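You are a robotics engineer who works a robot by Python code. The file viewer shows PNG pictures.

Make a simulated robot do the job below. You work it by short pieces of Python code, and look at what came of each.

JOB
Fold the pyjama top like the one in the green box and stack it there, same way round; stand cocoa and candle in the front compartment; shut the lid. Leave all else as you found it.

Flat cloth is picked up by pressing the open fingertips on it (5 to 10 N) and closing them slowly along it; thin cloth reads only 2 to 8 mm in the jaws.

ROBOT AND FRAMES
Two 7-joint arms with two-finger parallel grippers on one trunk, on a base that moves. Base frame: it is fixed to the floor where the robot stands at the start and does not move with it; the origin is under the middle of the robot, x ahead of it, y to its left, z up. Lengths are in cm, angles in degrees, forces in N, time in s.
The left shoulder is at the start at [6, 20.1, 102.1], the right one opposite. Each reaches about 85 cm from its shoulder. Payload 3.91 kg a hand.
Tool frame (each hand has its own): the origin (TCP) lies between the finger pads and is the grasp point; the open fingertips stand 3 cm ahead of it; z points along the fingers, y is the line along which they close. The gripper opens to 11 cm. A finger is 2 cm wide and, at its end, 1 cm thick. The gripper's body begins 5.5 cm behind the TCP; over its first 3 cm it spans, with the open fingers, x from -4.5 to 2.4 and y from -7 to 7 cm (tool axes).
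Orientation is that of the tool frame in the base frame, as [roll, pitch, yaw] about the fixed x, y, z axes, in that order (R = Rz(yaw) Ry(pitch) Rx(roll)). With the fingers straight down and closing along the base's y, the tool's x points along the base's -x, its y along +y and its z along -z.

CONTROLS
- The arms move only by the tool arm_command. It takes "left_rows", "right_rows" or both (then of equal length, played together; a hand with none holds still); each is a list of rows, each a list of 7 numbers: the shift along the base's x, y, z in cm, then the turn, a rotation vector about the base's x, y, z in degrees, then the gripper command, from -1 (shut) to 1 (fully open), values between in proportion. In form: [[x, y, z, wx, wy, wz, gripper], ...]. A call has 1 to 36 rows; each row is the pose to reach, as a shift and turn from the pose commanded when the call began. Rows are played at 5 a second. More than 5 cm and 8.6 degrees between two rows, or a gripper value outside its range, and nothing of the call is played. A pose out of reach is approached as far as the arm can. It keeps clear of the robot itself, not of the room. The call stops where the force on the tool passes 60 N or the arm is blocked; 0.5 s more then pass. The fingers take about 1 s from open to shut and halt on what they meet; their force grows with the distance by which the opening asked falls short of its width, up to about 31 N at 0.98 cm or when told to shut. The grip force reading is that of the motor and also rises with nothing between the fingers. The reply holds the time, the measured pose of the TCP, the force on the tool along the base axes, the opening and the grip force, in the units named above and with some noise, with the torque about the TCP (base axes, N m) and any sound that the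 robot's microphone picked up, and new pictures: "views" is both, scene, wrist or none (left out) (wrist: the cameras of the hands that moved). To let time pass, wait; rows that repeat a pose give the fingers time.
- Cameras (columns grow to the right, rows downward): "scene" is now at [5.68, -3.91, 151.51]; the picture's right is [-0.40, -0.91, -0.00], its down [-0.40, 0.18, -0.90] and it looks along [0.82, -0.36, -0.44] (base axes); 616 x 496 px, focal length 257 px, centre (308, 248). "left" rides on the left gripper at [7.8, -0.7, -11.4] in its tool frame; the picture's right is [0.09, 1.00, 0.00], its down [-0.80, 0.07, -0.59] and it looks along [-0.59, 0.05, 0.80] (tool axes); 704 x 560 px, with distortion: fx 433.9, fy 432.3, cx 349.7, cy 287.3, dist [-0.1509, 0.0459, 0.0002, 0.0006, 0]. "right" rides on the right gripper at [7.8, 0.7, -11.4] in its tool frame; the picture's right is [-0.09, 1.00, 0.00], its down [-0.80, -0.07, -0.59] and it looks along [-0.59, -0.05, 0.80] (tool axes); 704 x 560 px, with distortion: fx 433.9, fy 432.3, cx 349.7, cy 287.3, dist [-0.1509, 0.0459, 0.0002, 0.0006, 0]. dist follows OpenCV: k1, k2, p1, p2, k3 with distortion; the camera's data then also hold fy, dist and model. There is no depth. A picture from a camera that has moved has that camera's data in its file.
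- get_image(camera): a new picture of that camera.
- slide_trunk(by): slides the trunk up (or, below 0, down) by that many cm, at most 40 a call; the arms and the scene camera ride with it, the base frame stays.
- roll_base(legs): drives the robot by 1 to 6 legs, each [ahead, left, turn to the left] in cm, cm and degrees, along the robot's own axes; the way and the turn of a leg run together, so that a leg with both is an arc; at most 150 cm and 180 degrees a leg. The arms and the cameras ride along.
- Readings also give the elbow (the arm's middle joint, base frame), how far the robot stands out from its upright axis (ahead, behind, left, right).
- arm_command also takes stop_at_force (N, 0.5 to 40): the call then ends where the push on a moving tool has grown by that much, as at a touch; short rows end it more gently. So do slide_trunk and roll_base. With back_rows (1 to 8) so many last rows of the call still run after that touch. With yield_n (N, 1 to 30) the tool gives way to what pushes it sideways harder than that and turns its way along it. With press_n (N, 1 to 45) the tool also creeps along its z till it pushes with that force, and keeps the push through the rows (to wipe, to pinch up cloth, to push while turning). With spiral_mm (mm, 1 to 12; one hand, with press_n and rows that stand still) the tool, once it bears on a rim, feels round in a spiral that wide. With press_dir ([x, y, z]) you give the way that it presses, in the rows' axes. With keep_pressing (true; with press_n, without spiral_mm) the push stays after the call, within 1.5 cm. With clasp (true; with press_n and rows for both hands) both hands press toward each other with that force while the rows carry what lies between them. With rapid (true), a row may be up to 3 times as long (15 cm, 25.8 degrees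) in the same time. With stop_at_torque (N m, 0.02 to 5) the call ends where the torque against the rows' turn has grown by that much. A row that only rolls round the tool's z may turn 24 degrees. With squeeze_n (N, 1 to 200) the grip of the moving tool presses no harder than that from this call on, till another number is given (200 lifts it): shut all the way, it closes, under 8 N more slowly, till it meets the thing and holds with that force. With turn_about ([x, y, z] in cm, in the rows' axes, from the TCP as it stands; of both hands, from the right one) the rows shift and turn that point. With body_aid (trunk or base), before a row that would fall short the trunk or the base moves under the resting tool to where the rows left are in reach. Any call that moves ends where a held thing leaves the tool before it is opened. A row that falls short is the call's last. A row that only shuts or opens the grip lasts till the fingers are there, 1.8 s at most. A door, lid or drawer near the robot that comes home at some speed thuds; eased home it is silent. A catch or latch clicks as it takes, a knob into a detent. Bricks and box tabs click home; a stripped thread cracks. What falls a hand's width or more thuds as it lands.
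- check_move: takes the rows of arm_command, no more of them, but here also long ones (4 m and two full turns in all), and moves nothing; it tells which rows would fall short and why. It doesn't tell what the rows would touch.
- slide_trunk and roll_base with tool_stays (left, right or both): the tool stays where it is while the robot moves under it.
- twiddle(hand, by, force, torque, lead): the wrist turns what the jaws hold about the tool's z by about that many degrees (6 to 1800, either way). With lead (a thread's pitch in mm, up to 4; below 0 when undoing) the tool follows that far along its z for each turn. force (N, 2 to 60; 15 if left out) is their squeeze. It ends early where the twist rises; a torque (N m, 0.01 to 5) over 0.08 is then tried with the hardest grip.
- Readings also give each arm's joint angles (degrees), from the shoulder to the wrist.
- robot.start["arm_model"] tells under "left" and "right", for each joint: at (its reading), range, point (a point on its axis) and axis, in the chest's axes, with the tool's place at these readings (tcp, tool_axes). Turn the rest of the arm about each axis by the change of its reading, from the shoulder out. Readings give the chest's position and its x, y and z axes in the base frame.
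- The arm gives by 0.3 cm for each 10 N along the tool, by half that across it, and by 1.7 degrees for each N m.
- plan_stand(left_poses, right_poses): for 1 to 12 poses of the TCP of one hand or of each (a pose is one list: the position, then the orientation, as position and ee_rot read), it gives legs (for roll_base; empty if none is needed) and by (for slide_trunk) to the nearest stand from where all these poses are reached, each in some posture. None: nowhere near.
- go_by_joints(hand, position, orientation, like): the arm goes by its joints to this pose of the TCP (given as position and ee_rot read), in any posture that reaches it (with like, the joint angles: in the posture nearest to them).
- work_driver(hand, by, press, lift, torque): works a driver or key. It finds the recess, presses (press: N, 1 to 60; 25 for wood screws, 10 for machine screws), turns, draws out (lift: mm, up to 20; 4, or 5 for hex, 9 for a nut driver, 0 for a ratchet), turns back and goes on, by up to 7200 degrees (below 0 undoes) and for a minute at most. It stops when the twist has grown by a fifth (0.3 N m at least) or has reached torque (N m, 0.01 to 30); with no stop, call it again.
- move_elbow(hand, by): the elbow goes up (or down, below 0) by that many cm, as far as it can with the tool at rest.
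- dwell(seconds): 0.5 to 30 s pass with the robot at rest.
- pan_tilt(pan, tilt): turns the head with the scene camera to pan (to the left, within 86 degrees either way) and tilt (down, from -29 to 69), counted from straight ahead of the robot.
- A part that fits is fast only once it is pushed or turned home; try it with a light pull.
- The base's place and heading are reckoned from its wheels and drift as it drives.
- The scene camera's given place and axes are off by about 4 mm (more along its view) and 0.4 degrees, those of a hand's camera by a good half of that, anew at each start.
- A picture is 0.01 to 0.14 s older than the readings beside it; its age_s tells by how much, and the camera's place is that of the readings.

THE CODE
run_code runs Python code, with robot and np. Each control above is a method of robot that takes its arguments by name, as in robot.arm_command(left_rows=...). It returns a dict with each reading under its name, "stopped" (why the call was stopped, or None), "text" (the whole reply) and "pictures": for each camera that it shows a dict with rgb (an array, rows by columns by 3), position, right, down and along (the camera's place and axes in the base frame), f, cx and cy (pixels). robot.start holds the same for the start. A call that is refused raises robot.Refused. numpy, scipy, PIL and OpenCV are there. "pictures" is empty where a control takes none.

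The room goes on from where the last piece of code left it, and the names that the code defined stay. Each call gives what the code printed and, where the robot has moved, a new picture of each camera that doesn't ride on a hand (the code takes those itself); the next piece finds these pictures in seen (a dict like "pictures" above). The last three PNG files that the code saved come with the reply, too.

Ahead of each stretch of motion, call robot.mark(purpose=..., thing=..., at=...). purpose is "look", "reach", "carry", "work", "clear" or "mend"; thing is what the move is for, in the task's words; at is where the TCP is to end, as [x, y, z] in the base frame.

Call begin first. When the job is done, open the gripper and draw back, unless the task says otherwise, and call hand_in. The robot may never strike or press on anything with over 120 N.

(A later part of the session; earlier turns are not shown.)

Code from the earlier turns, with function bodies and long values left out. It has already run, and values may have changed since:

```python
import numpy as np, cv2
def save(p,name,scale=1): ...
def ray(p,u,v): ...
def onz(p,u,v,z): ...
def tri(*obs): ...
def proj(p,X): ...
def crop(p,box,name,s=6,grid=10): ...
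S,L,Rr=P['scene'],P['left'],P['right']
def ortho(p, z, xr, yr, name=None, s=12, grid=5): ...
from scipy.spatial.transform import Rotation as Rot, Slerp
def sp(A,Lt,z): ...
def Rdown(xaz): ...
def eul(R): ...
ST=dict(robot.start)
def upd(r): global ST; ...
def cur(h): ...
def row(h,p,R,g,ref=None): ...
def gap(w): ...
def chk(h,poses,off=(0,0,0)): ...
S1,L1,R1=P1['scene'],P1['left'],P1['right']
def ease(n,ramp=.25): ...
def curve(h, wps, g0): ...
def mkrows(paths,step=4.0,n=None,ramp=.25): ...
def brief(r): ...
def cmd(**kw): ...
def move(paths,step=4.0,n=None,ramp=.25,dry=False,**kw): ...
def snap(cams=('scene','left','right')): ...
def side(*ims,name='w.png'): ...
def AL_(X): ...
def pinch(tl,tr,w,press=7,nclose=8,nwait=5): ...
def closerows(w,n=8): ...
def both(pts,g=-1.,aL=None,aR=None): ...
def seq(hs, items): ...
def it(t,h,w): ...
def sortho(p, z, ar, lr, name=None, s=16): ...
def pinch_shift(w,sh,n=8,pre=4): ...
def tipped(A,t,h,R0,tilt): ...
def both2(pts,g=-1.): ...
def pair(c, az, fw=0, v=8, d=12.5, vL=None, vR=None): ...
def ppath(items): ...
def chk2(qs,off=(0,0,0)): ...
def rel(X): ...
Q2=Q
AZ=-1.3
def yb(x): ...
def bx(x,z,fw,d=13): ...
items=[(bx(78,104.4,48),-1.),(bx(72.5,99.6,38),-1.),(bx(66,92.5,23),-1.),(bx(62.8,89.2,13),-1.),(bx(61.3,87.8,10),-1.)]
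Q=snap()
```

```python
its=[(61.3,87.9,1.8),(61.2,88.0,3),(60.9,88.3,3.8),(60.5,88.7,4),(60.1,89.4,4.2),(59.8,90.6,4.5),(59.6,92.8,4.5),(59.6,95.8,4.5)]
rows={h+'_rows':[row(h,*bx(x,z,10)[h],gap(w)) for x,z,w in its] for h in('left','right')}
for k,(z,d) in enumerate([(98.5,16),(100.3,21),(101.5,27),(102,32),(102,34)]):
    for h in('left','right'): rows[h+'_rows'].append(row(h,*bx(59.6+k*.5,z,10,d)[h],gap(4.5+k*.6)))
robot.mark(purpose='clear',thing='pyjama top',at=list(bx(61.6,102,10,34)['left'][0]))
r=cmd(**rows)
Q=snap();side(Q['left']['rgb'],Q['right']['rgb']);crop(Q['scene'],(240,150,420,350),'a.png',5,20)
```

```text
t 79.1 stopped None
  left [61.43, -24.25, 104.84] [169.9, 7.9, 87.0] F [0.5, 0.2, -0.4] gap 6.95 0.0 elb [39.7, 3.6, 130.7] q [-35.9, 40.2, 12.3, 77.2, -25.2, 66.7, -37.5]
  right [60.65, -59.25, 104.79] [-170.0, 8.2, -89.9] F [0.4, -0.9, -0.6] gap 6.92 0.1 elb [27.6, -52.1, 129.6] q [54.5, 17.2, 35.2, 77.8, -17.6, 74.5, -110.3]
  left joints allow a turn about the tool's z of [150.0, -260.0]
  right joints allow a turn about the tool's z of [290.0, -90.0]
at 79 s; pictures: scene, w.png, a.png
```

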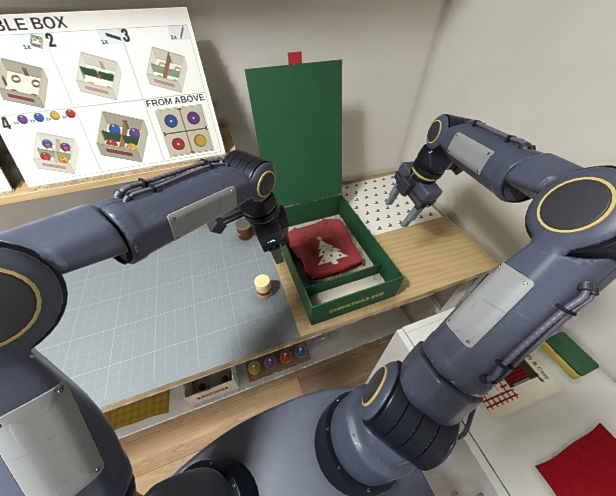

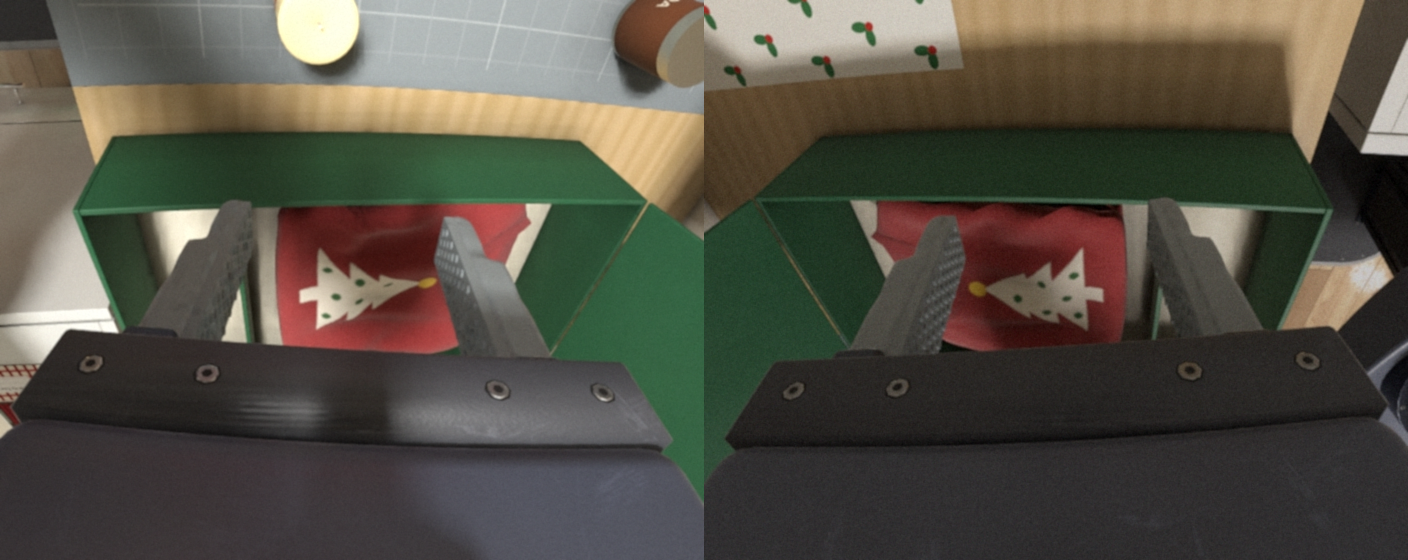

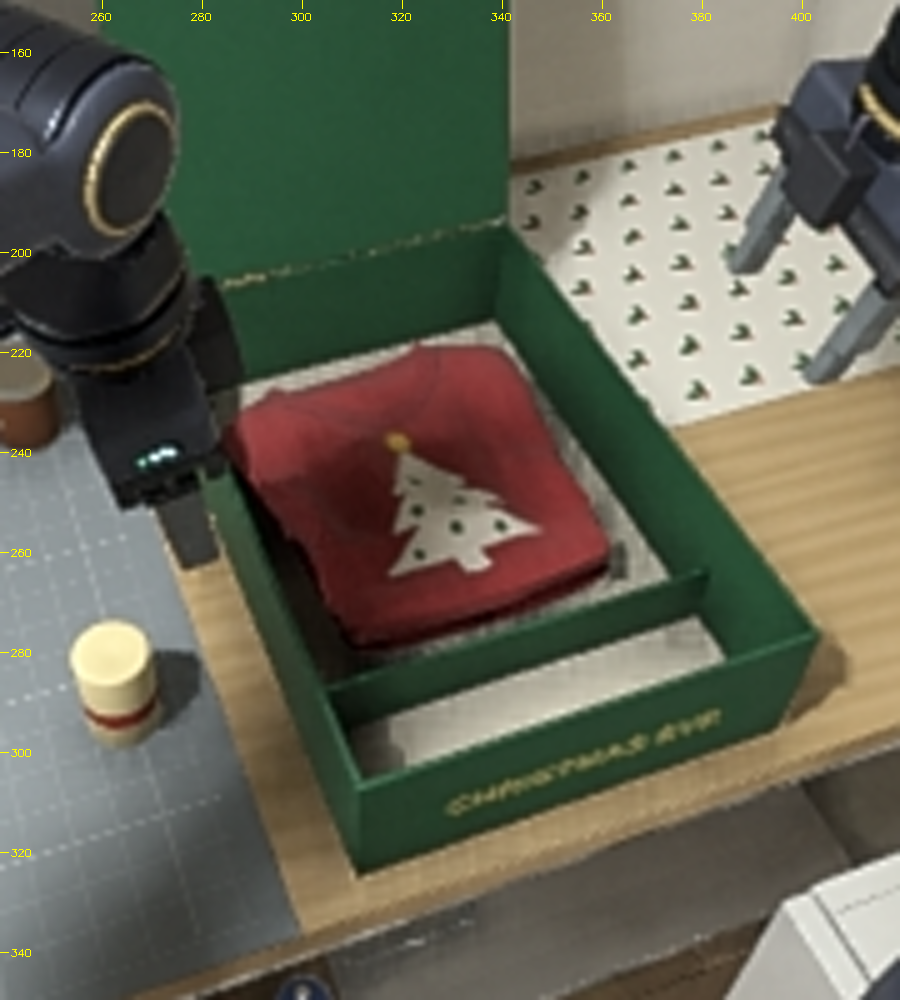

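```python
Q3=Q
crop(Q['left'],(260,190,560,360),'a.png',4,20);crop(Q['right'],(150,190,450,360),'b.png',4,20)
ortho(Q['scene'],88.5,(52,88),(-58,-26),'c.png',25);
```

```text
at 79 s; pictures: a.png, b.png, c.png
```

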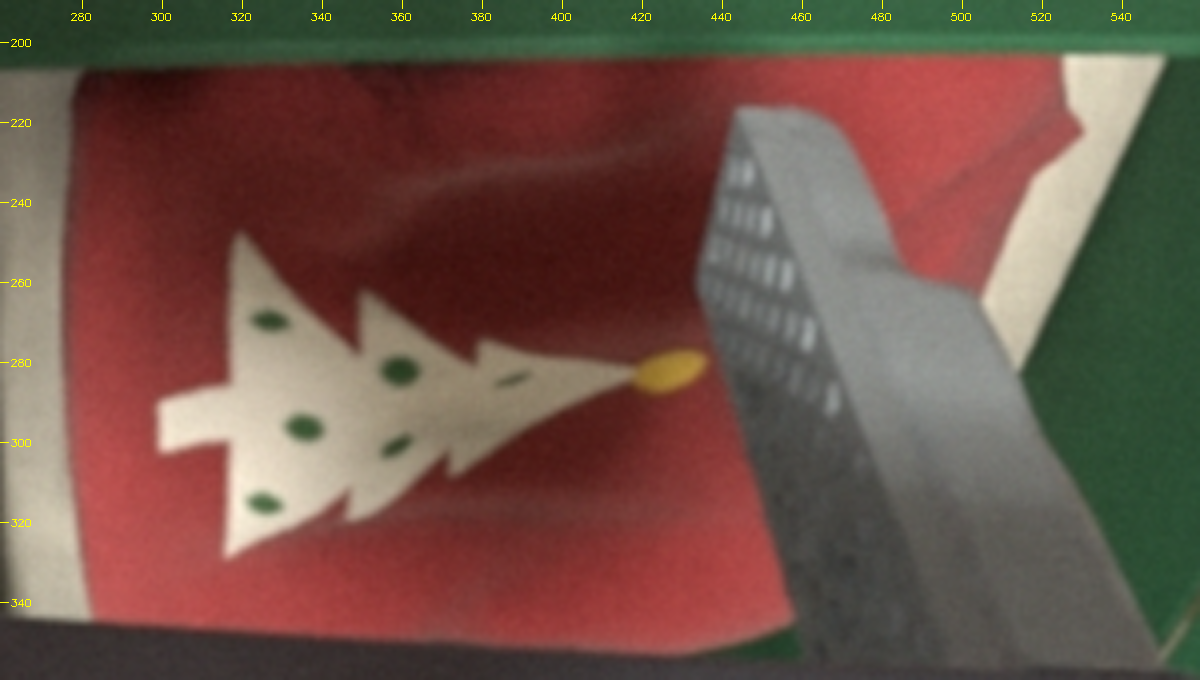

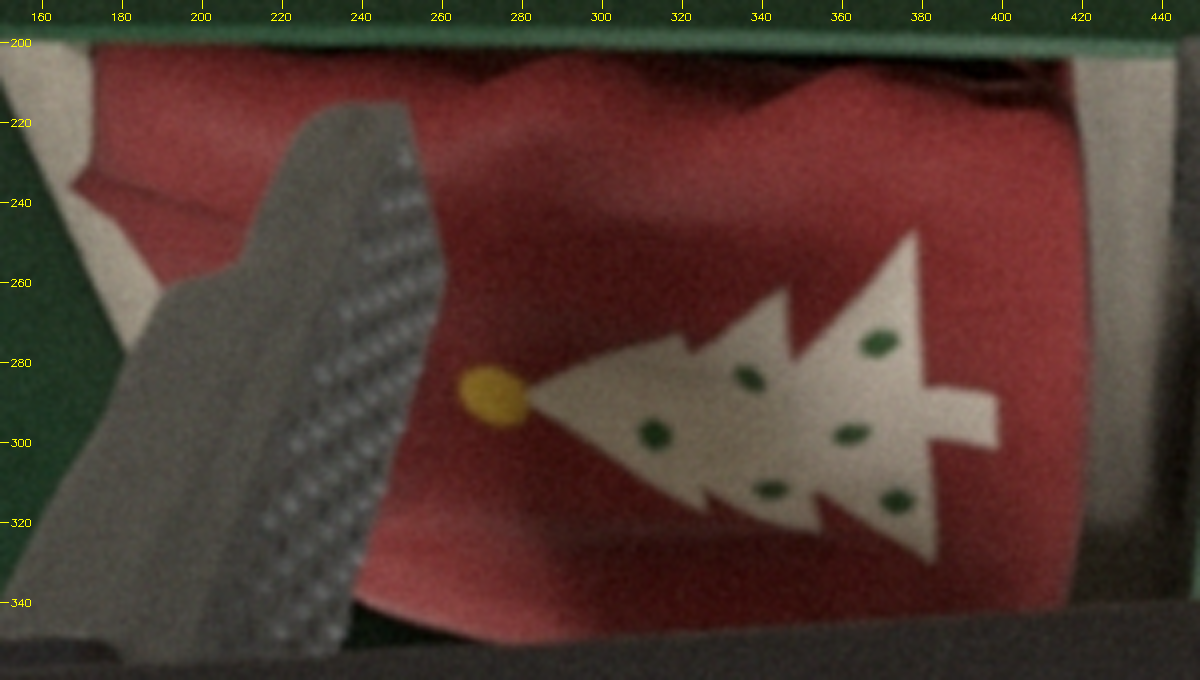

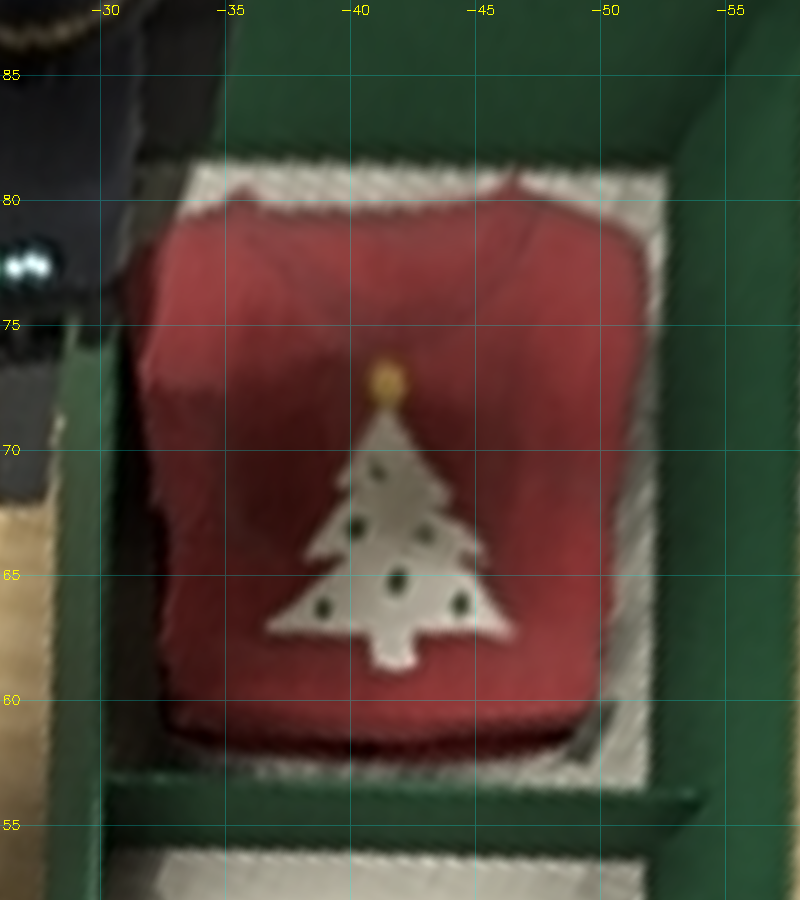

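```python
Lq,Rq,Sq=Q['left'],Q['right'],Q['scene']
for nm,o in dict(star=[(Lq,427,282),(Rq,273,288)],d1=[(Lq,388,284),(Rq,313,298)],d2L=[(Lq,359.5,282),(Rq,342,312)],d2R=[(Lq,359,301),(Rq,337,284)],d3=[(Lq,336,296),(Rq,362,298)],tipL=[(Lq,319.5,247),(Rq,383,330)],tipR=[(Lq,316,329),(Rq,378,247)],trunk=[(Lq,299.5,296),(Rq,399,295)],neckL=[(Lq,530,222),(Sq,294,227.5)],neckR=[(Rq,167,236),(Sq,323.5,218)]).items(): print(nm,*tri(*o))
# right side edge seen from the right hand camera and the scene
for uv in[(178,203),(260,211),(290,203),(335,217),(362,205),(410,217)]:
    print(uv,[onz(Rq,*uv,z).round(1) for z in(88,89.5,91)])
```

```text
star [ 72.32 -41.69  88.55] [0.13, 0.13]
d1 [ 68.5  -41.08  89.03] [0.15, 0.15]
d2L [ 65.83 -40.02  89.6 ] [0.19, 0.19]
d2R [ 66.06 -42.95  89.03] [0.13, 0.13]
d3 [ 63.92 -41.7   89.39] [0.17, 0.17]
tipL [ 62.5  -36.67  88.72] [0.14, 0.14]
tipR [ 62.29 -46.8   88.65] [0.16, 0.16]
trunk [ 60.81 -41.78  88.96] [0.14, 0.14]
neckL [ 80.81 -35.8   87.93] [0.07, 0.07]
neckR [ 81.58 -47.12  87.85] [0.01, 0.01]
(178, 203) [array([ 78.8, -50.7,  88. ]), array([ 77.7, -51.7,  89.5]), array([ 76.5, -52.7,  91. ])]
(260, 211) [array([ 71.7, -49.8,  88. ]), array([ 71. , -50.8,  89.5]), array([ 70.2, -51.9,  91. ])]
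(290, 203) [array([ 69.1, -50.5,  88. ]), array([ 68.5, -51.5,  89.5]), array([ 67.8, -52.5,  91. ])]
(335, 217) [array([ 65.7, -49.2,  88. ]), array([ 65.3, -50.3,  89.5]), array([ 64.8, -51.4,  91. ])]
(362, 205) [array([ 63.5, -50.3,  88. ]), array([ 63.2, -51.3,  89.5]), array([ 62.9, -52.3,  91. ])]
(410, 217) [array([ 60. , -49.2,  88. ]), array([ 59.8, -50.3,  89.5]), array([ 59.7, -51.4,  91. ])]
at 79 s; pictures: none, as the robot has not moved
```

```python
crop(Lq,(560,0,704,130),'a.png',6,20);crop(Q2['scene'],(225,205,285,305),'b.png',9,10)
print('box corners L',tri((Lq,76,211),(Sq,311.5,305.5)),tri((Lq,648,201),(Q2['left'],293,28)))
print('box corners R',tri((Rq,629,210),(Sq,403.5,276)),tri((Rq,54,200),(Sq,340.5,194)))
print('bottom', onz(Lq,113,136,84.1).round(1),onz(Lq,580,142,84.1).round(1),onz(Rq,588,134,84.1).round(1),onz(Rq,120,137,84.1).round(1))
print('divider top L',[onz(Lq,u,v,88.9).round(1) for u,v in[(241,290),(249,340)]],'R',[onz(Rq,u,v,88.9).round(1) for u,v in[(457,295),(451,335)]], [onz(Sq,u,v,88.9).round(1) for u,v in[(305.5,287.5),(381,264)]])
print('candle',tri((Lq,318,22),(Q2['right'],617,311),(Sq,262,280)))
print('ledge',tri((Sq,238,151),(S1,439.5,131)),tri((Sq,239,162),(S1,439.5,139)))
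crop(Sq,(190,120,280,200),'c.png',9,10)
```

```text
box corners L (array([ 48.23, -28.51,  94.06]), [0.06, 0.06]) (array([ 85.5 , -29.82,  93.58]), [0.06, 0.06])
box corners R (array([ 47.34, -54.07,  93.63]), [0.04, 0.04]) (array([ 85.01, -54.97,  93.5 ]), [0.1, 0.1])
bottom [ 47.8 -28.8  84.1] [ 85.7 -30.   84.1] [ 47.3 -54.1  84.1] [ 84.9 -55.2  84.1]
divider top L [array([ 55.9, -40.6,  88.9]), array([ 55.8, -47.3,  88.9])] R [array([ 56.1, -42. ,  88.9]), array([ 56.3, -36.6,  88.9])] [array([ 56.6, -30.3,  88.9]), array([ 55.8, -53.8,  88.9])]
candle (array([ 61.99, -20.04,  90.63]), [0.17, 0.12, 0.2])
ledge (array([ 84.23, -23.25, 115.91]), [0.2, 0.2]) (array([ 81.83, -22.65, 114.62]), [0.12, 0.12])
at 79 s; pictures: a.png, b.png, c.png
```

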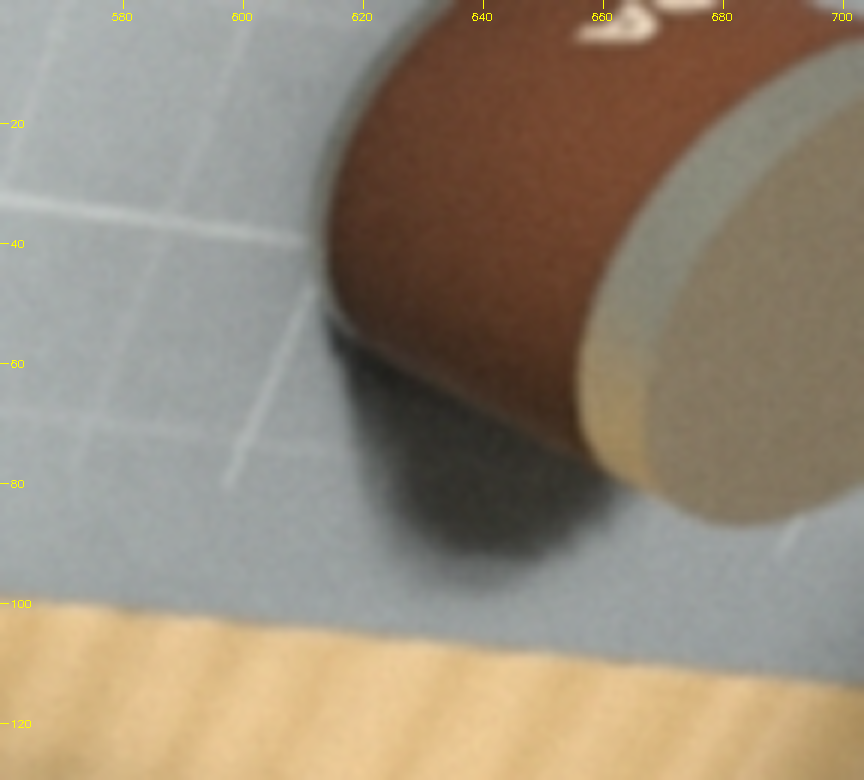

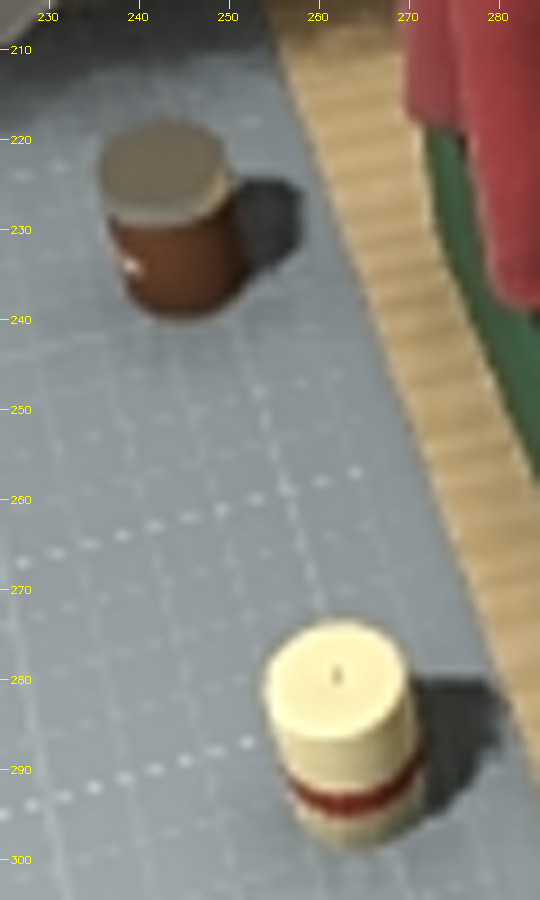

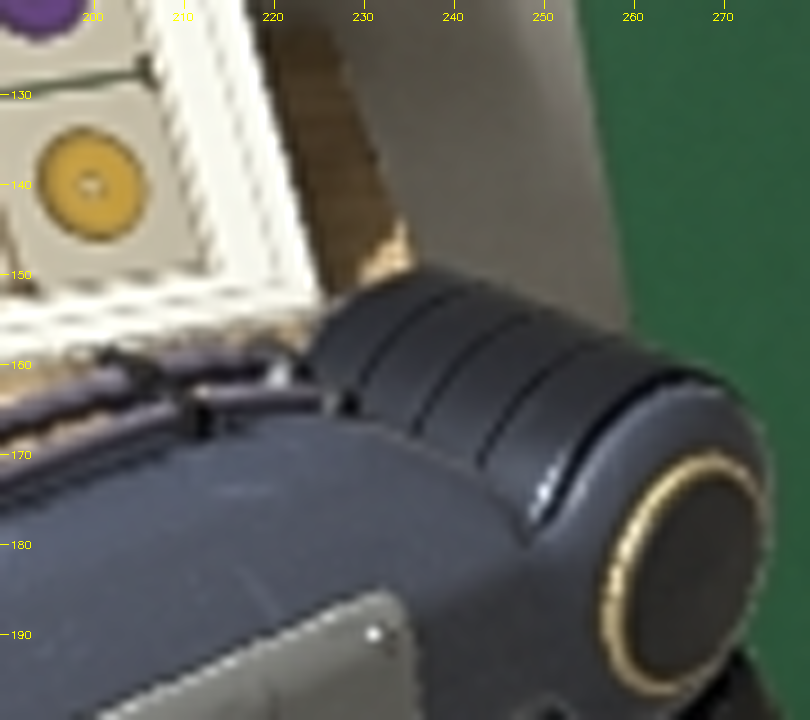

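```python
from scipy.optimize import least_squares
def shifted(p,d): 
    q=dict(p);q['position']=p['position']+np.array(d);return q
S1s=shifted(S1,(.2,.65,0));Ss=shifted(S,(.2,.65,0))
print('cocoa top',tri((Q2['scene'],242.7,222.7),(S1s,399.5,200.5)))
def circ(p,uvs,z,r=None):
    X=np.array([onz(p,u,v,z)[:2] for u,v in uvs])
    f=least_squares(lambda c:np.linalg.norm(X-c[:2],axis=1)-(r or c[2]),[*X.mean(0)+[1,0],2.2]);return f.x.round(2)
print('base',circ(Lq,[(632,0),(620,12),(613,26),(611,40),(614,53)],84.1,2.25))
for z in(89.5,90,90.5): print('top',z,circ(Lq,[(703,15),(686,30),(672,50),(667,68),(672,84),(683,87),(695,84),(703,79)],z))
crop(S,(235,215,285,265),'a.png',12,10);crop(S1,(410,110,460,160),'b.png',12,10)
def Rfw(az,fw):
    # camera on the robot's side, fingers tilted by fw toward azimuth az
    u=np.array([np.cos(np.radians(az)),np.sin(np.radians(az)),0]);lf=np.array([-u[1],u[0],0])
    return Rot.from_rotvec(-lf*np.radians(fw))*Rdown(az+180)
for h,az in(('left',-20),('right',5)):
    print(h,chk(h,[([72,-18,100],Rfw(az,22)),([87.4,-20,90],Rfw(az,22)),([75,-20,100],Rfw(az,22)),([53,-46,103],Rfw(-2,22)),([52.8,-46,90.5],Rfw(-2,22)),([53,-46,103],Rfw(-2,22))])['text'])
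```

```text
cocoa top (array([ 87.68, -20.11,  89.8 ]), [0.02, 0.02])
base [ 86.6  -20.34   2.2 ]
top 89.5 [ 87.58 -20.41   2.41]
top 90 [ 87.01 -20.31   2.36]
top 90.5 [ 86.45 -20.2    2.31]
left every row is in reach
right right hand would fall short: row 1, 2, 3, 4, 5, 6 (row 1: the arm would meet the other arm; short by 11.7 cm and 23.0 degrees; another posture of the arm reaches the last pose; with body_aid the robot looks for a place from which the rows are in reach)
at 79 s; pictures: scene, a.png, b.png
```

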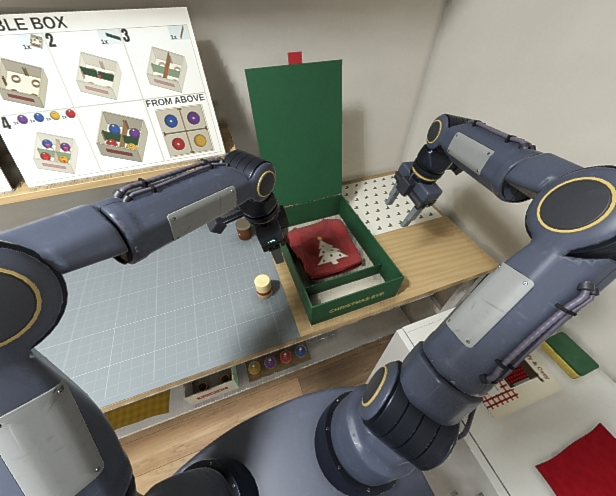

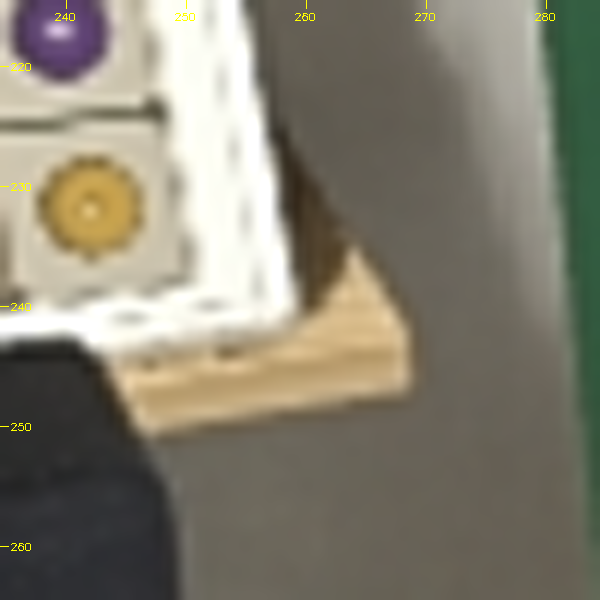

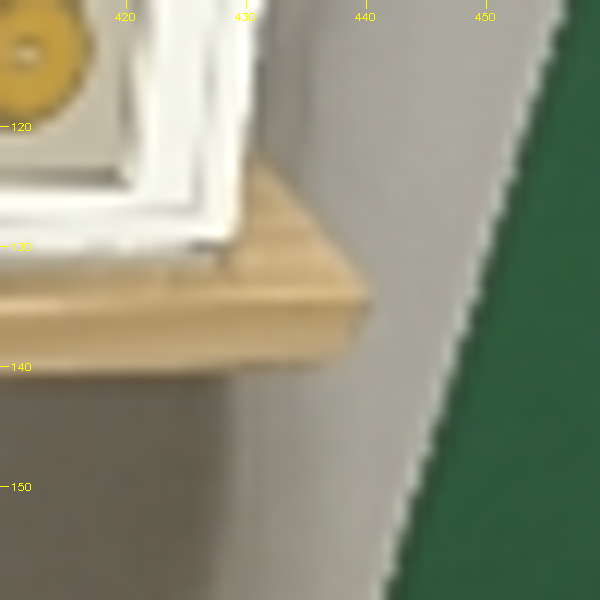

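```python
print('ledge top',tri((Ss,268.7,242.5),(S1s,440.5,134)),'bottom',tri((Ss,268.7,246.5),(S1s,438.5,139.5)))
RC=Rfw(-20,21);uC=np.array([np.cos(np.radians(-20)),np.sin(np.radians(-20)),0])
jar=np.array([86.9,-20.3,89.9]);gC=jar-0.55*uC
robot.mark(purpose='reach',thing='cocoa',at=list(gC))
r=move({'left':[([70,-17.5,99],Rfw(-35,17),gap(8)),(gC-6.5*uC+[0,0,1.5],RC,gap(8))]},step=4)
Q=snap(('scene','left'));save(Q['left'],'w.png');ortho(Q['scene'],88.5,(52,88),(-58,-26),'c.png',25);
```

```text
ledge top (array([ 84.27, -23.17, 114.97]), [0.04, 0.04]) bottom (array([ 83.88, -22.96, 113.67]), [0.04, 0.04])
15 rows; every row is in reach
t 82.5 stopped None
  left [80.25, -17.91, 91.38] [179.9, 20.5, 160.4] F [0.4, 0.2, -0.5] gap 7.94 0.0 elb [48.1, -0.9, 122.1] q [-28.3, 61.3, -7.3, 59.2, -17.7, 48.4, 13.2]
  right [60.64, -59.22, 104.78] [-169.9, 8.1, -89.9] F [0.8, -0.8, -0.4] gap 6.92 0.0 elb [27.6, -52.1, 129.7] q [54.6, 17.0, 35.2, 78.1, -17.5, 74.3, -110.3]
  left joints allow a turn about the tool's z of [200.0, -190.0]
at 82 s; pictures: scene, w.png, c.png
```

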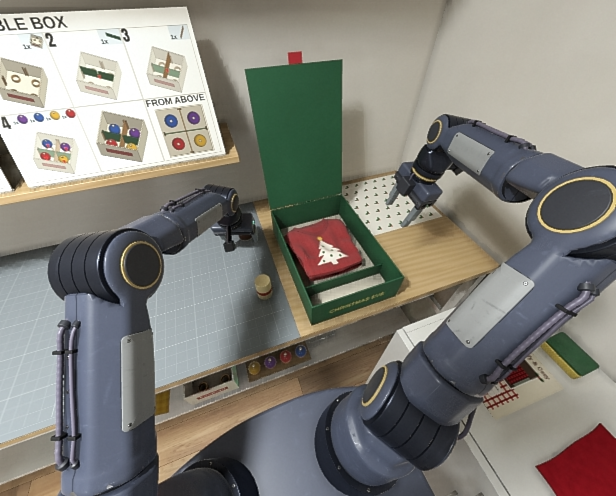

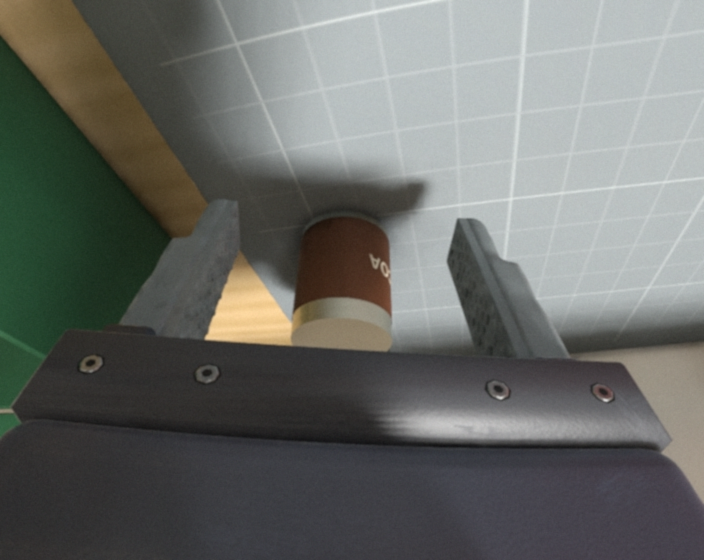

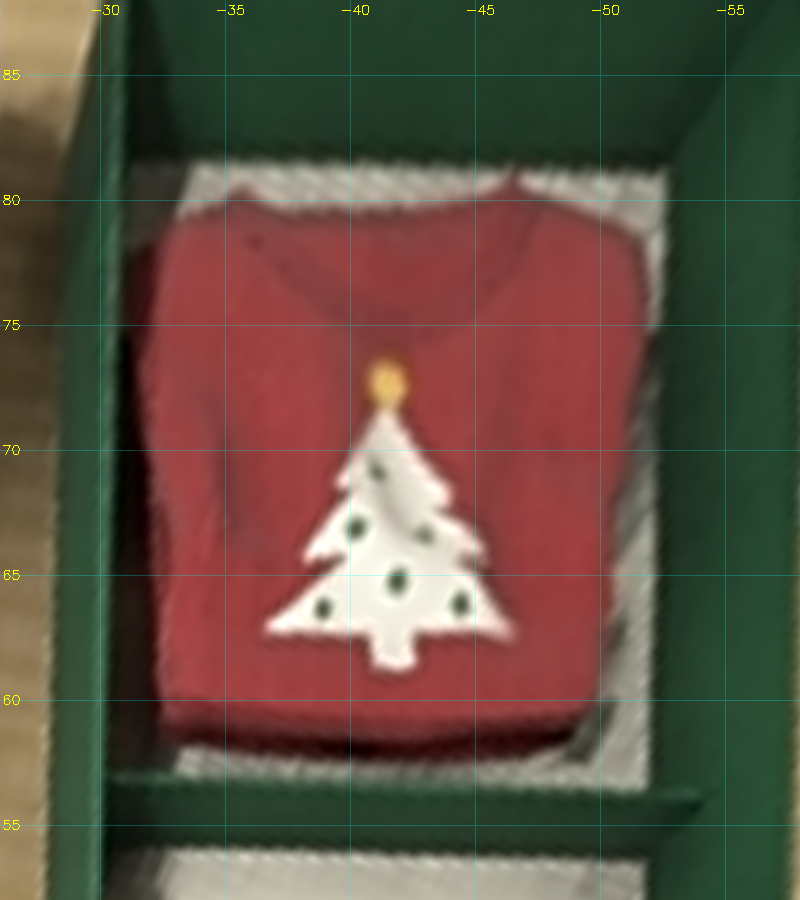

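```python
def avg(cam,n=8):
    ps=[robot.get_image(camera=cam)['pictures'][cam] for _ in range(n)]
    p=dict(ps[-1]);p['rgb']=np.mean([q['rgb'] for q in ps],0);return p
def gam(p,g=.6):
    q=dict(p);q['rgb']=(255*(np.array(p['rgb'],float)/255)**g).clip(0,255).astype('u1');return q
QL_pre=Q['left']
A=avg('scene');ortho(gam(A),88,(52,88),(-58,-26),'a.png',25,grid=2);
B=avg('right');ortho(gam(B),88,(52,88),(-58,-26),'b.png',25,grid=2);
print(ST['time_s'])
```

```text
82.5
at 82 s; pictures: a.png, b.png
```

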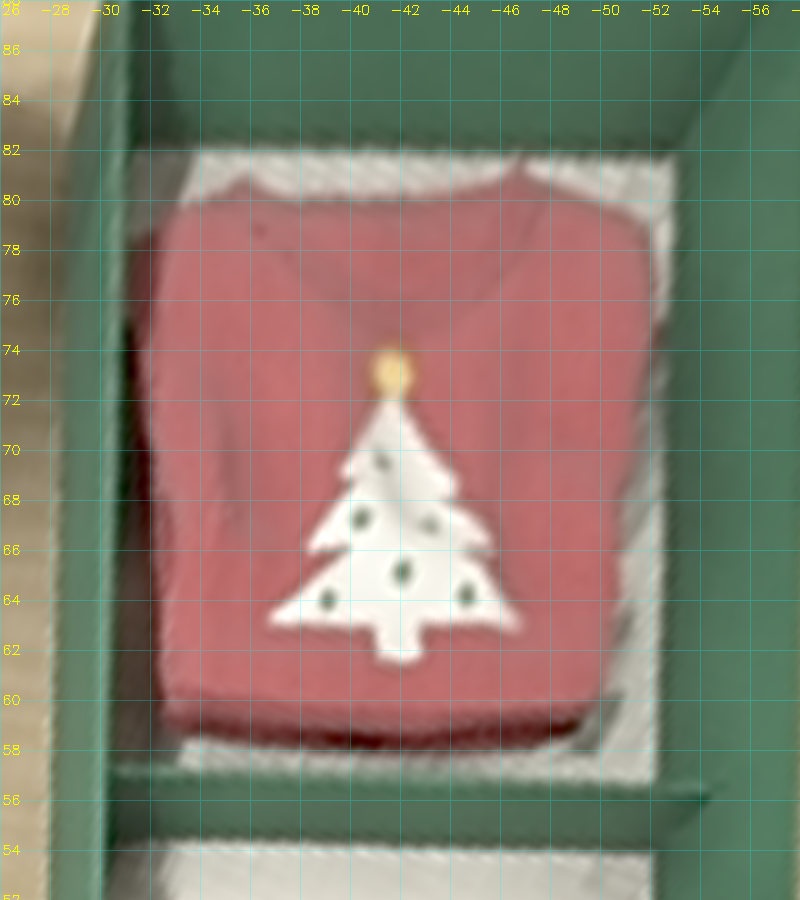

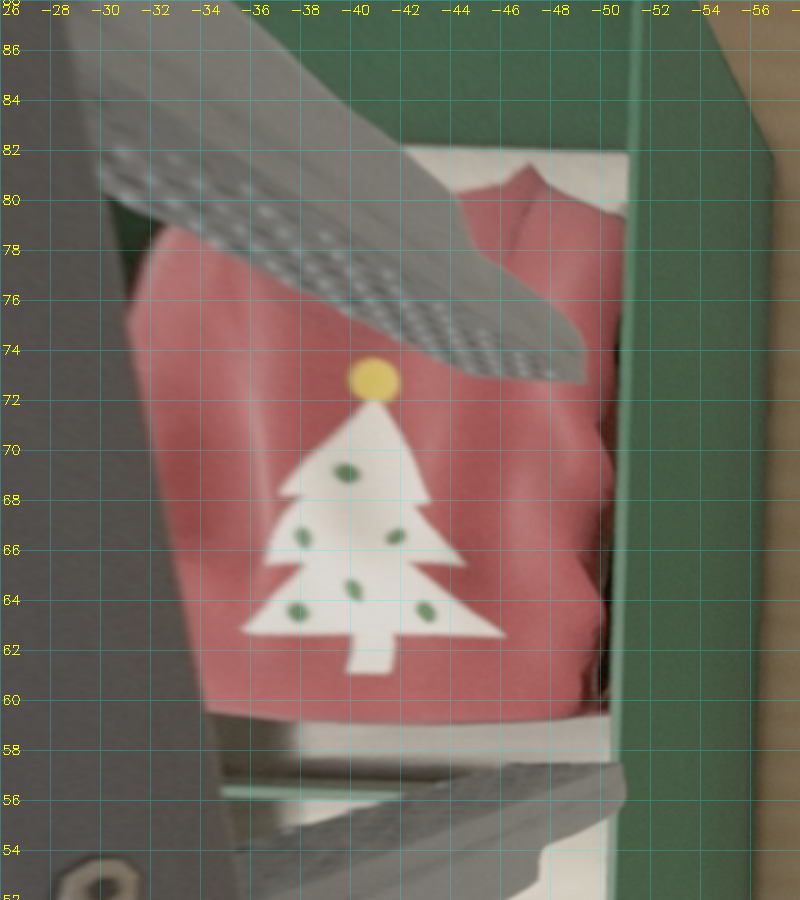

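```python
p=QL_pre
b=circ(p,[(303,233),(310,221),(325,214),(345,211),(365,215),(380,224),(389,238)],84.1,2.3);print('base',b)
for z in(89.8,90.1,90.4):print('top',z,circ(p,[(292,338),(300,327),(320,320),(345,318),(370,323),(386,332),(392,341)],z))
jar=np.array([b[0],b[1],89.9]);assert np.linalg.norm(jar[:2]-[86.9,-20.3])<1
gC=jar-0.55*uC
r=move({'left':[(gC,RC,gap(7))]},step=2)
r=cmd(left_rows=[[0,0,0,0,0,0,-1.]],squeeze_n=20)
Q=snap(('left',));save(Q['left'],'w.png')
```

```text
base [ 87.12 -20.26   2.2 ]
top 89.8 [ 88.26 -20.54   2.5 ]
top 90.1 [ 87.66 -20.36   2.42]
top 90.4 [ 87.07 -20.18   2.34]
5 rows; every row is in reach
t 84.0 stopped None
  left [86.65, -20.02, 89.95] [179.8, 21.2, 159.8] F [0.1, 0.2, -0.5] gap 7.13 0.0 elb [51.8, -3.6, 114.0] q [-24.9, 76.9, -5.3, 30.4, -16.3, 60.0, 7.4]
  right [60.64, -59.21, 104.79] [-169.9, 8.1, -89.9] F [0.8, -1.0, -0.2] gap 6.92 0.1 elb [27.5, -52.1, 129.7] q [54.6, 17.0, 35.2, 78.1, -17.5, 74.3, -110.3]
  left joints allow a turn about the tool's z of [180.0, -170.0]
t 85.6 stopped None
  left [86.65, -20.06, 89.97] [179.8, 21.4, 159.9] F [1.0, -0.8, 1.0] gap 4.74 17.7 elb [51.8, -3.6, 114.2] q [-24.9, 76.7, -5.3, 30.9, -16.3, 59.5, 7.5]
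  right [60.64, -59.23, 104.79] [-169.9, 8.1, -89.9] F [0.8, -1.2, -0.4] gap 6.92 0.1 elb [27.5, -52.1, 129.7] q [54.6, 17.0, 35.2, 78.1, -17.5, 74.3, -110.3]
  left_mean force [0.36, 0.18, -0.16]
  right_mean force [0.7, -1.17, -0.22]
  left joints allow a turn about the tool's z of [180.0, -170.0]
at 86 s; pictures: scene, w.png
```

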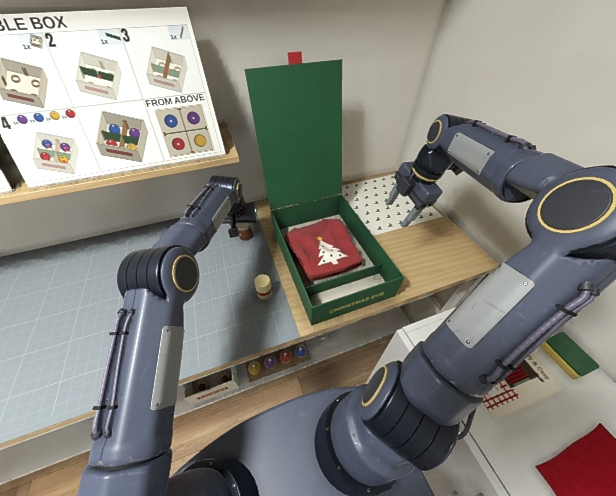

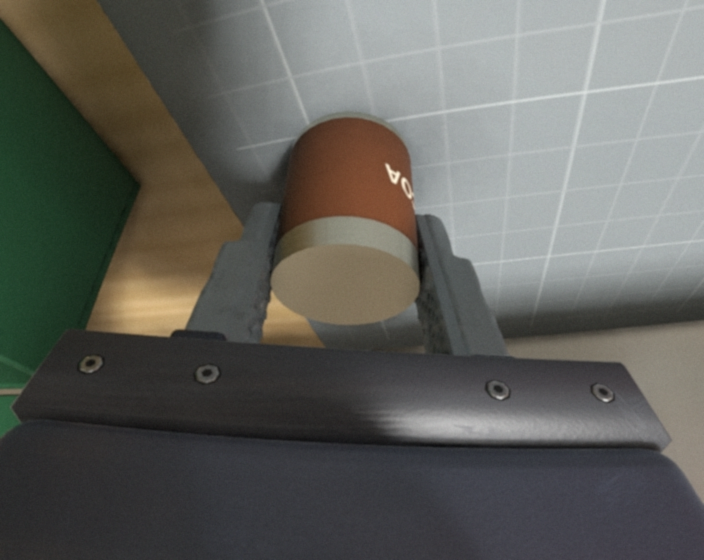

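```python
RP=Rfw(-2,21)
robot.mark(purpose='carry',thing='cocoa',at=[60,-28,104])
r=move({'left':[(gC-1.2*uC+[0,0,1.0],RC,-1.),(gC-7*uC+[0,0,4.5],RC,-1.),([69,-21,101],Rfw(-12,21),-1.),([60,-28,104],RP,-1.)]},step=3)
A=avg('left',4);Q4=A;save(gam(A,.75),'w.png',1.5);ortho(gam(A),88,(52,88),(-58,-26),'a.png',25,grid=2);
```

```text
14 rows; every row is in reach
t 88.7 stopped None
  left [59.96, -28.03, 104.03] [179.9, 20.8, 177.6] F [0.3, 0.4, -1.1] gap 4.74 18.4 elb [33.2, -4.6, 131.9] q [-61.8, 44.6, -15.7, 77.8, -19.7, 60.8, 54.5]
  right [60.65, -59.22, 104.78] [-169.9, 8.1, -89.9] F [0.6, -0.9, -0.3] gap 6.92 0.1 elb [27.6, -52.1, 129.6] q [54.4, 17.1, 35.2, 77.9, -17.7, 74.4, -110.2]
  left joints allow a turn about the tool's z of [250.0, -160.0]
at 89 s; pictures: scene, w.png, a.png
```

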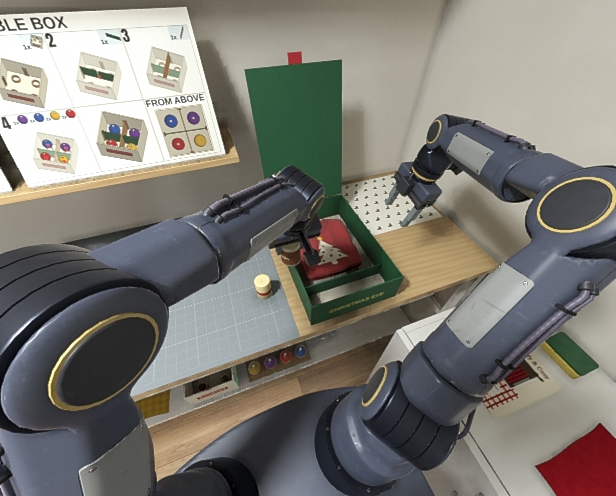

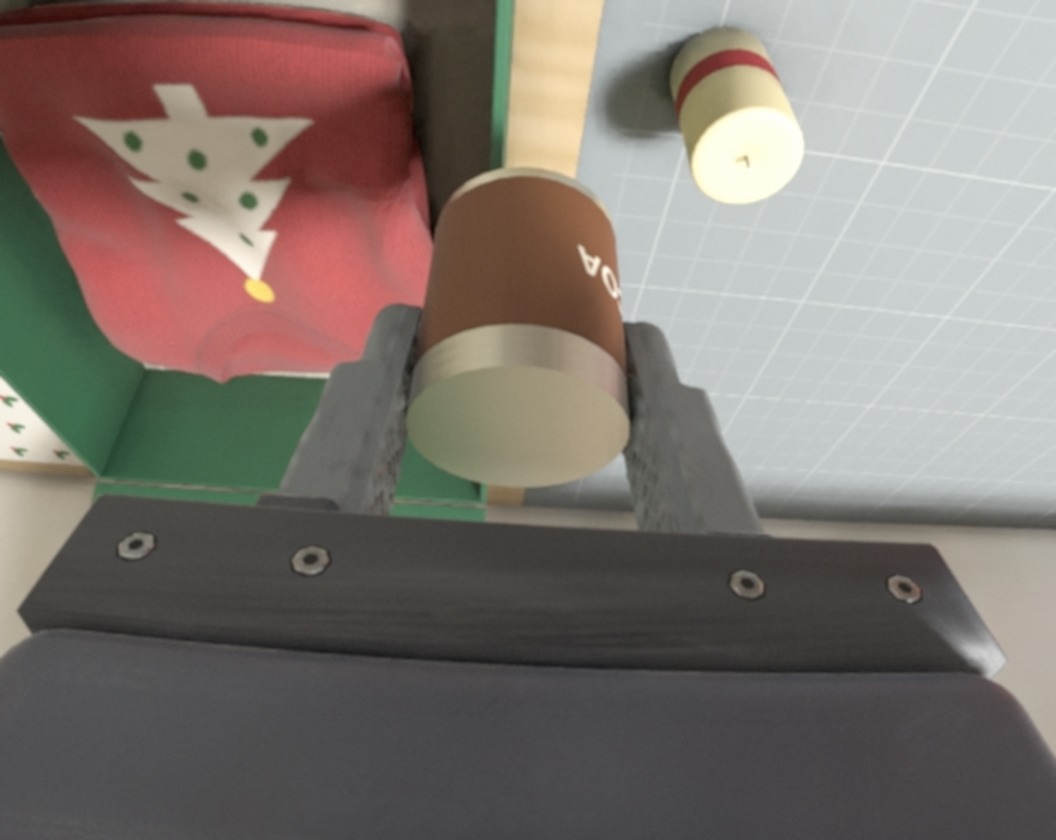

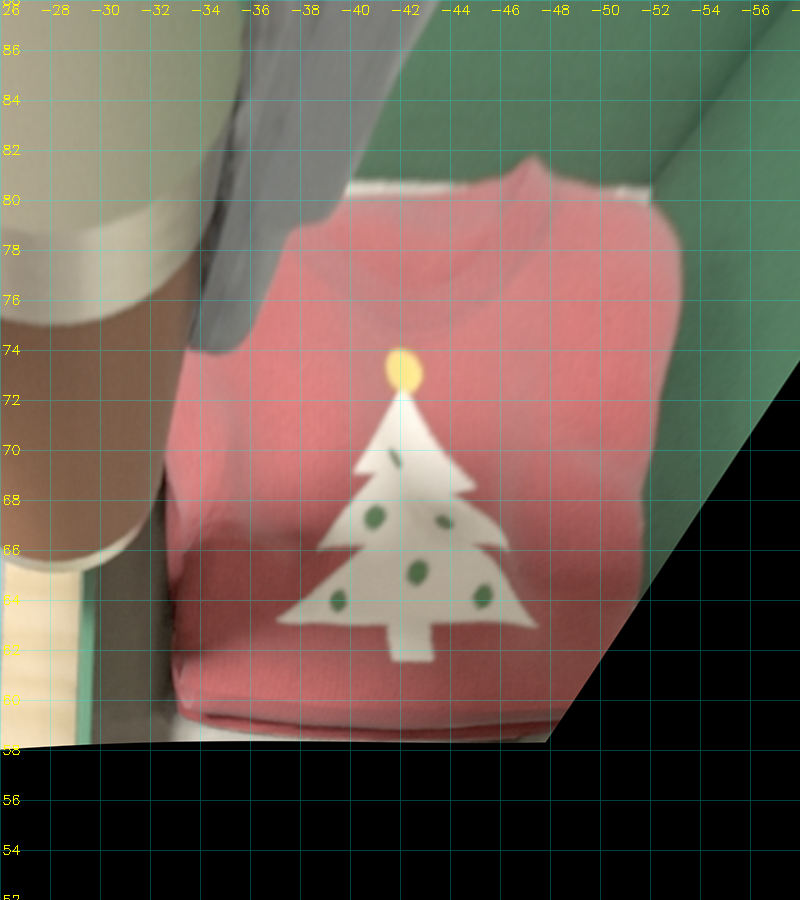

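```python
RT=Rdown(178)
robot.mark(purpose='reach',thing='pyjama top',at=[76,-28.3,99.5])
paths={'left':[([58,-19,104],RP,-1.),([57,-14,104],RP,-1.)],'right':[([69,-45,104],Rdown(-135),gap(5.5)),([76,-28.3,99.5],RT,gap(4.5))]}
r=move(paths,step=4)
A=avg('right',4);save(gam(A,.7),'w.png',1.5);ortho(gam(A),88,(62,88),(-48,-22),'a.png',32,grid=2);
```

```text
17 rows; every row is in reach
t 93.3 stopped None
  left [57.01, -14.0, 103.96] [-179.9, 21.1, 178.1] F [0.7, 0.2, -1.2] gap 4.74 18.2 elb [28.8, 6.5, 135.2] q [-59.8, 23.6, -20.1, 103.8, -25.7, 52.6, 51.5]
  right [76.04, -28.21, 99.59] [-179.8, -0.5, 178.1] F [0.3, -0.5, -0.1] gap 4.53 0.0 elb [47.3, -39.9, 123.4] q [-2.8, 48.8, 19.5, 56.5, -34.0, 84.5, 24.3]
  left joints allow a turn about the tool's z of [240.0, -150.0]
  right joints allow a turn about the tool's z of [160.0, -210.0]
at 93 s; pictures: scene, w.png, a.png
```

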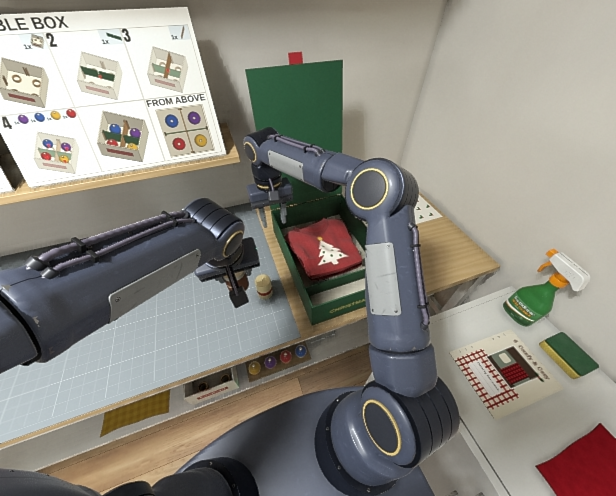

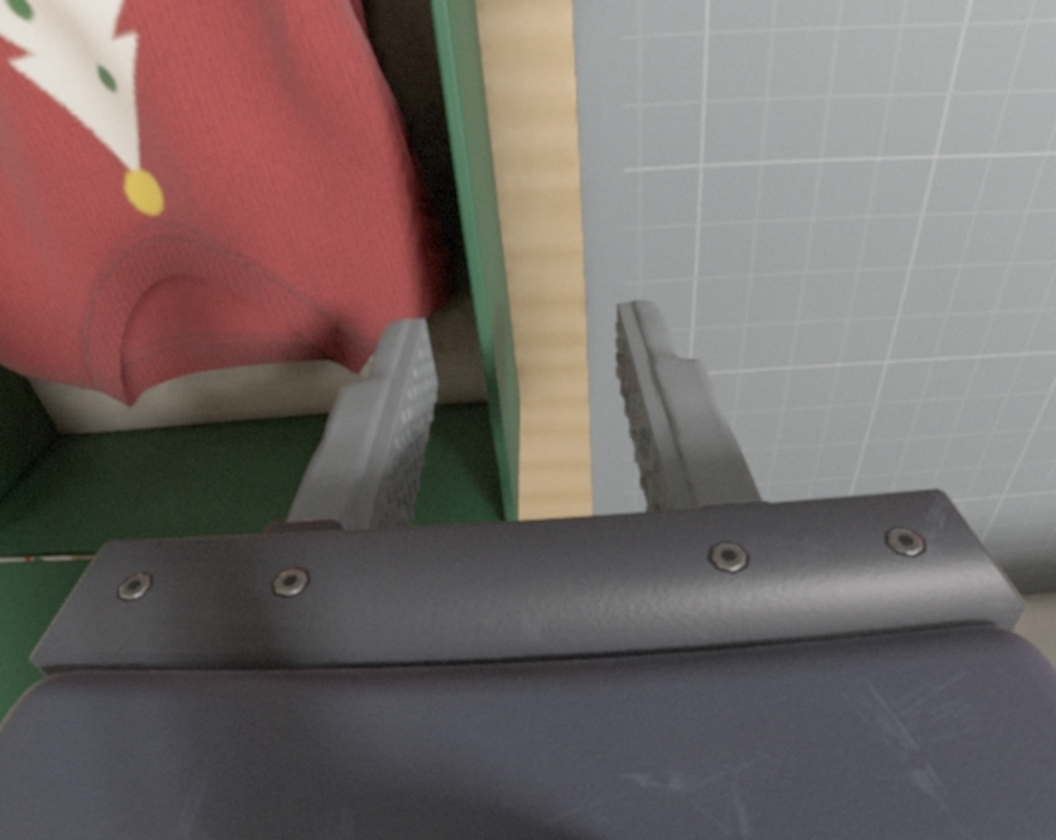

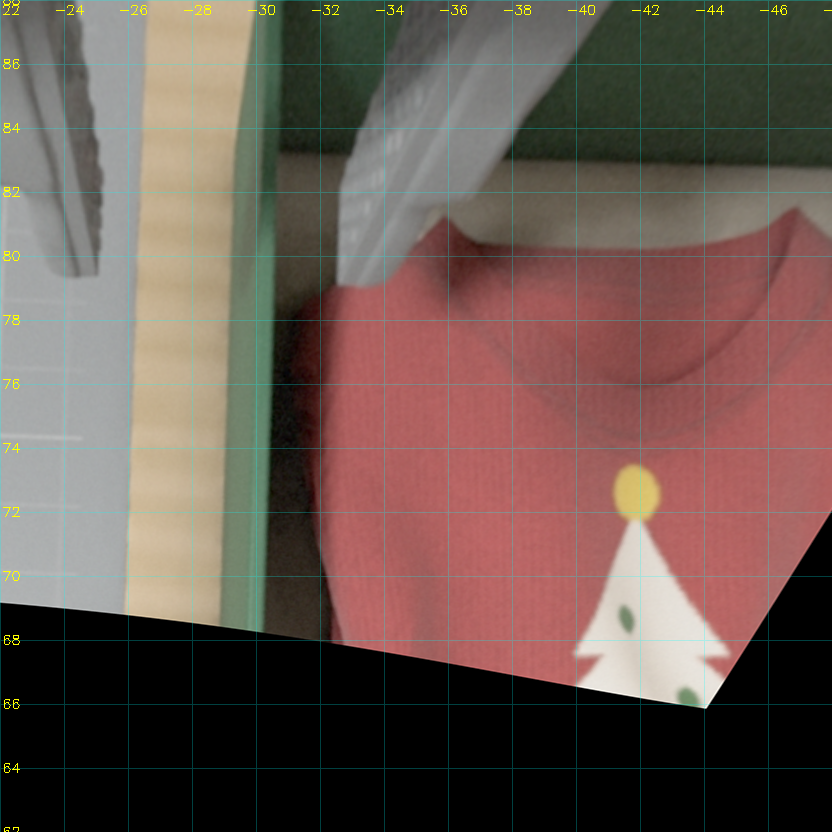

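```python
print([onz(A,u,v,93.8).round(2) for u,v in[(301,150),(312,215),(290,30)]])
robot.mark(purpose='work',thing='pyjama top',at=[75.6,-30.3,89.6])
r=move({'right':[([75.6,-27.8,96.5],RT,gap(4.5)),([75.6,-27.8,91],RT,gap(4.5)),([75.6,-28.1,89.7],RT,gap(4.5))]},step=1.5,stop_at_force=8)
```

```text
[array([ 73.77, -29.89,  93.8 ]), array([ 76.74, -29.94,  93.8 ]), array([ 69.29, -29.5 ,  93.8 ])]
9 rows; every row is in reach
t 97.7 stopped None
  left [57.02, -14.01, 103.96] [-179.9, 21.1, 178.1] F [0.6, 0.1, -1.1] gap 4.74 17.3 elb [28.8, 6.5, 135.2] q [-59.8, 23.6, -20.1, 103.8, -25.7, 52.6, 51.6]
  right [75.6, -28.16, 89.73] [179.9, 0.1, 178.1] F [0.4, -0.3, 0.1] gap 4.53 0.0 elb [48.9, -40.7, 121.2] q [0.4, 53.0, 16.9, 66.6, -35.6, 69.6, 27.1]
  right joints allow a turn about the tool's z of [170.0, -210.0]
at 98 s; pictures: scene
```

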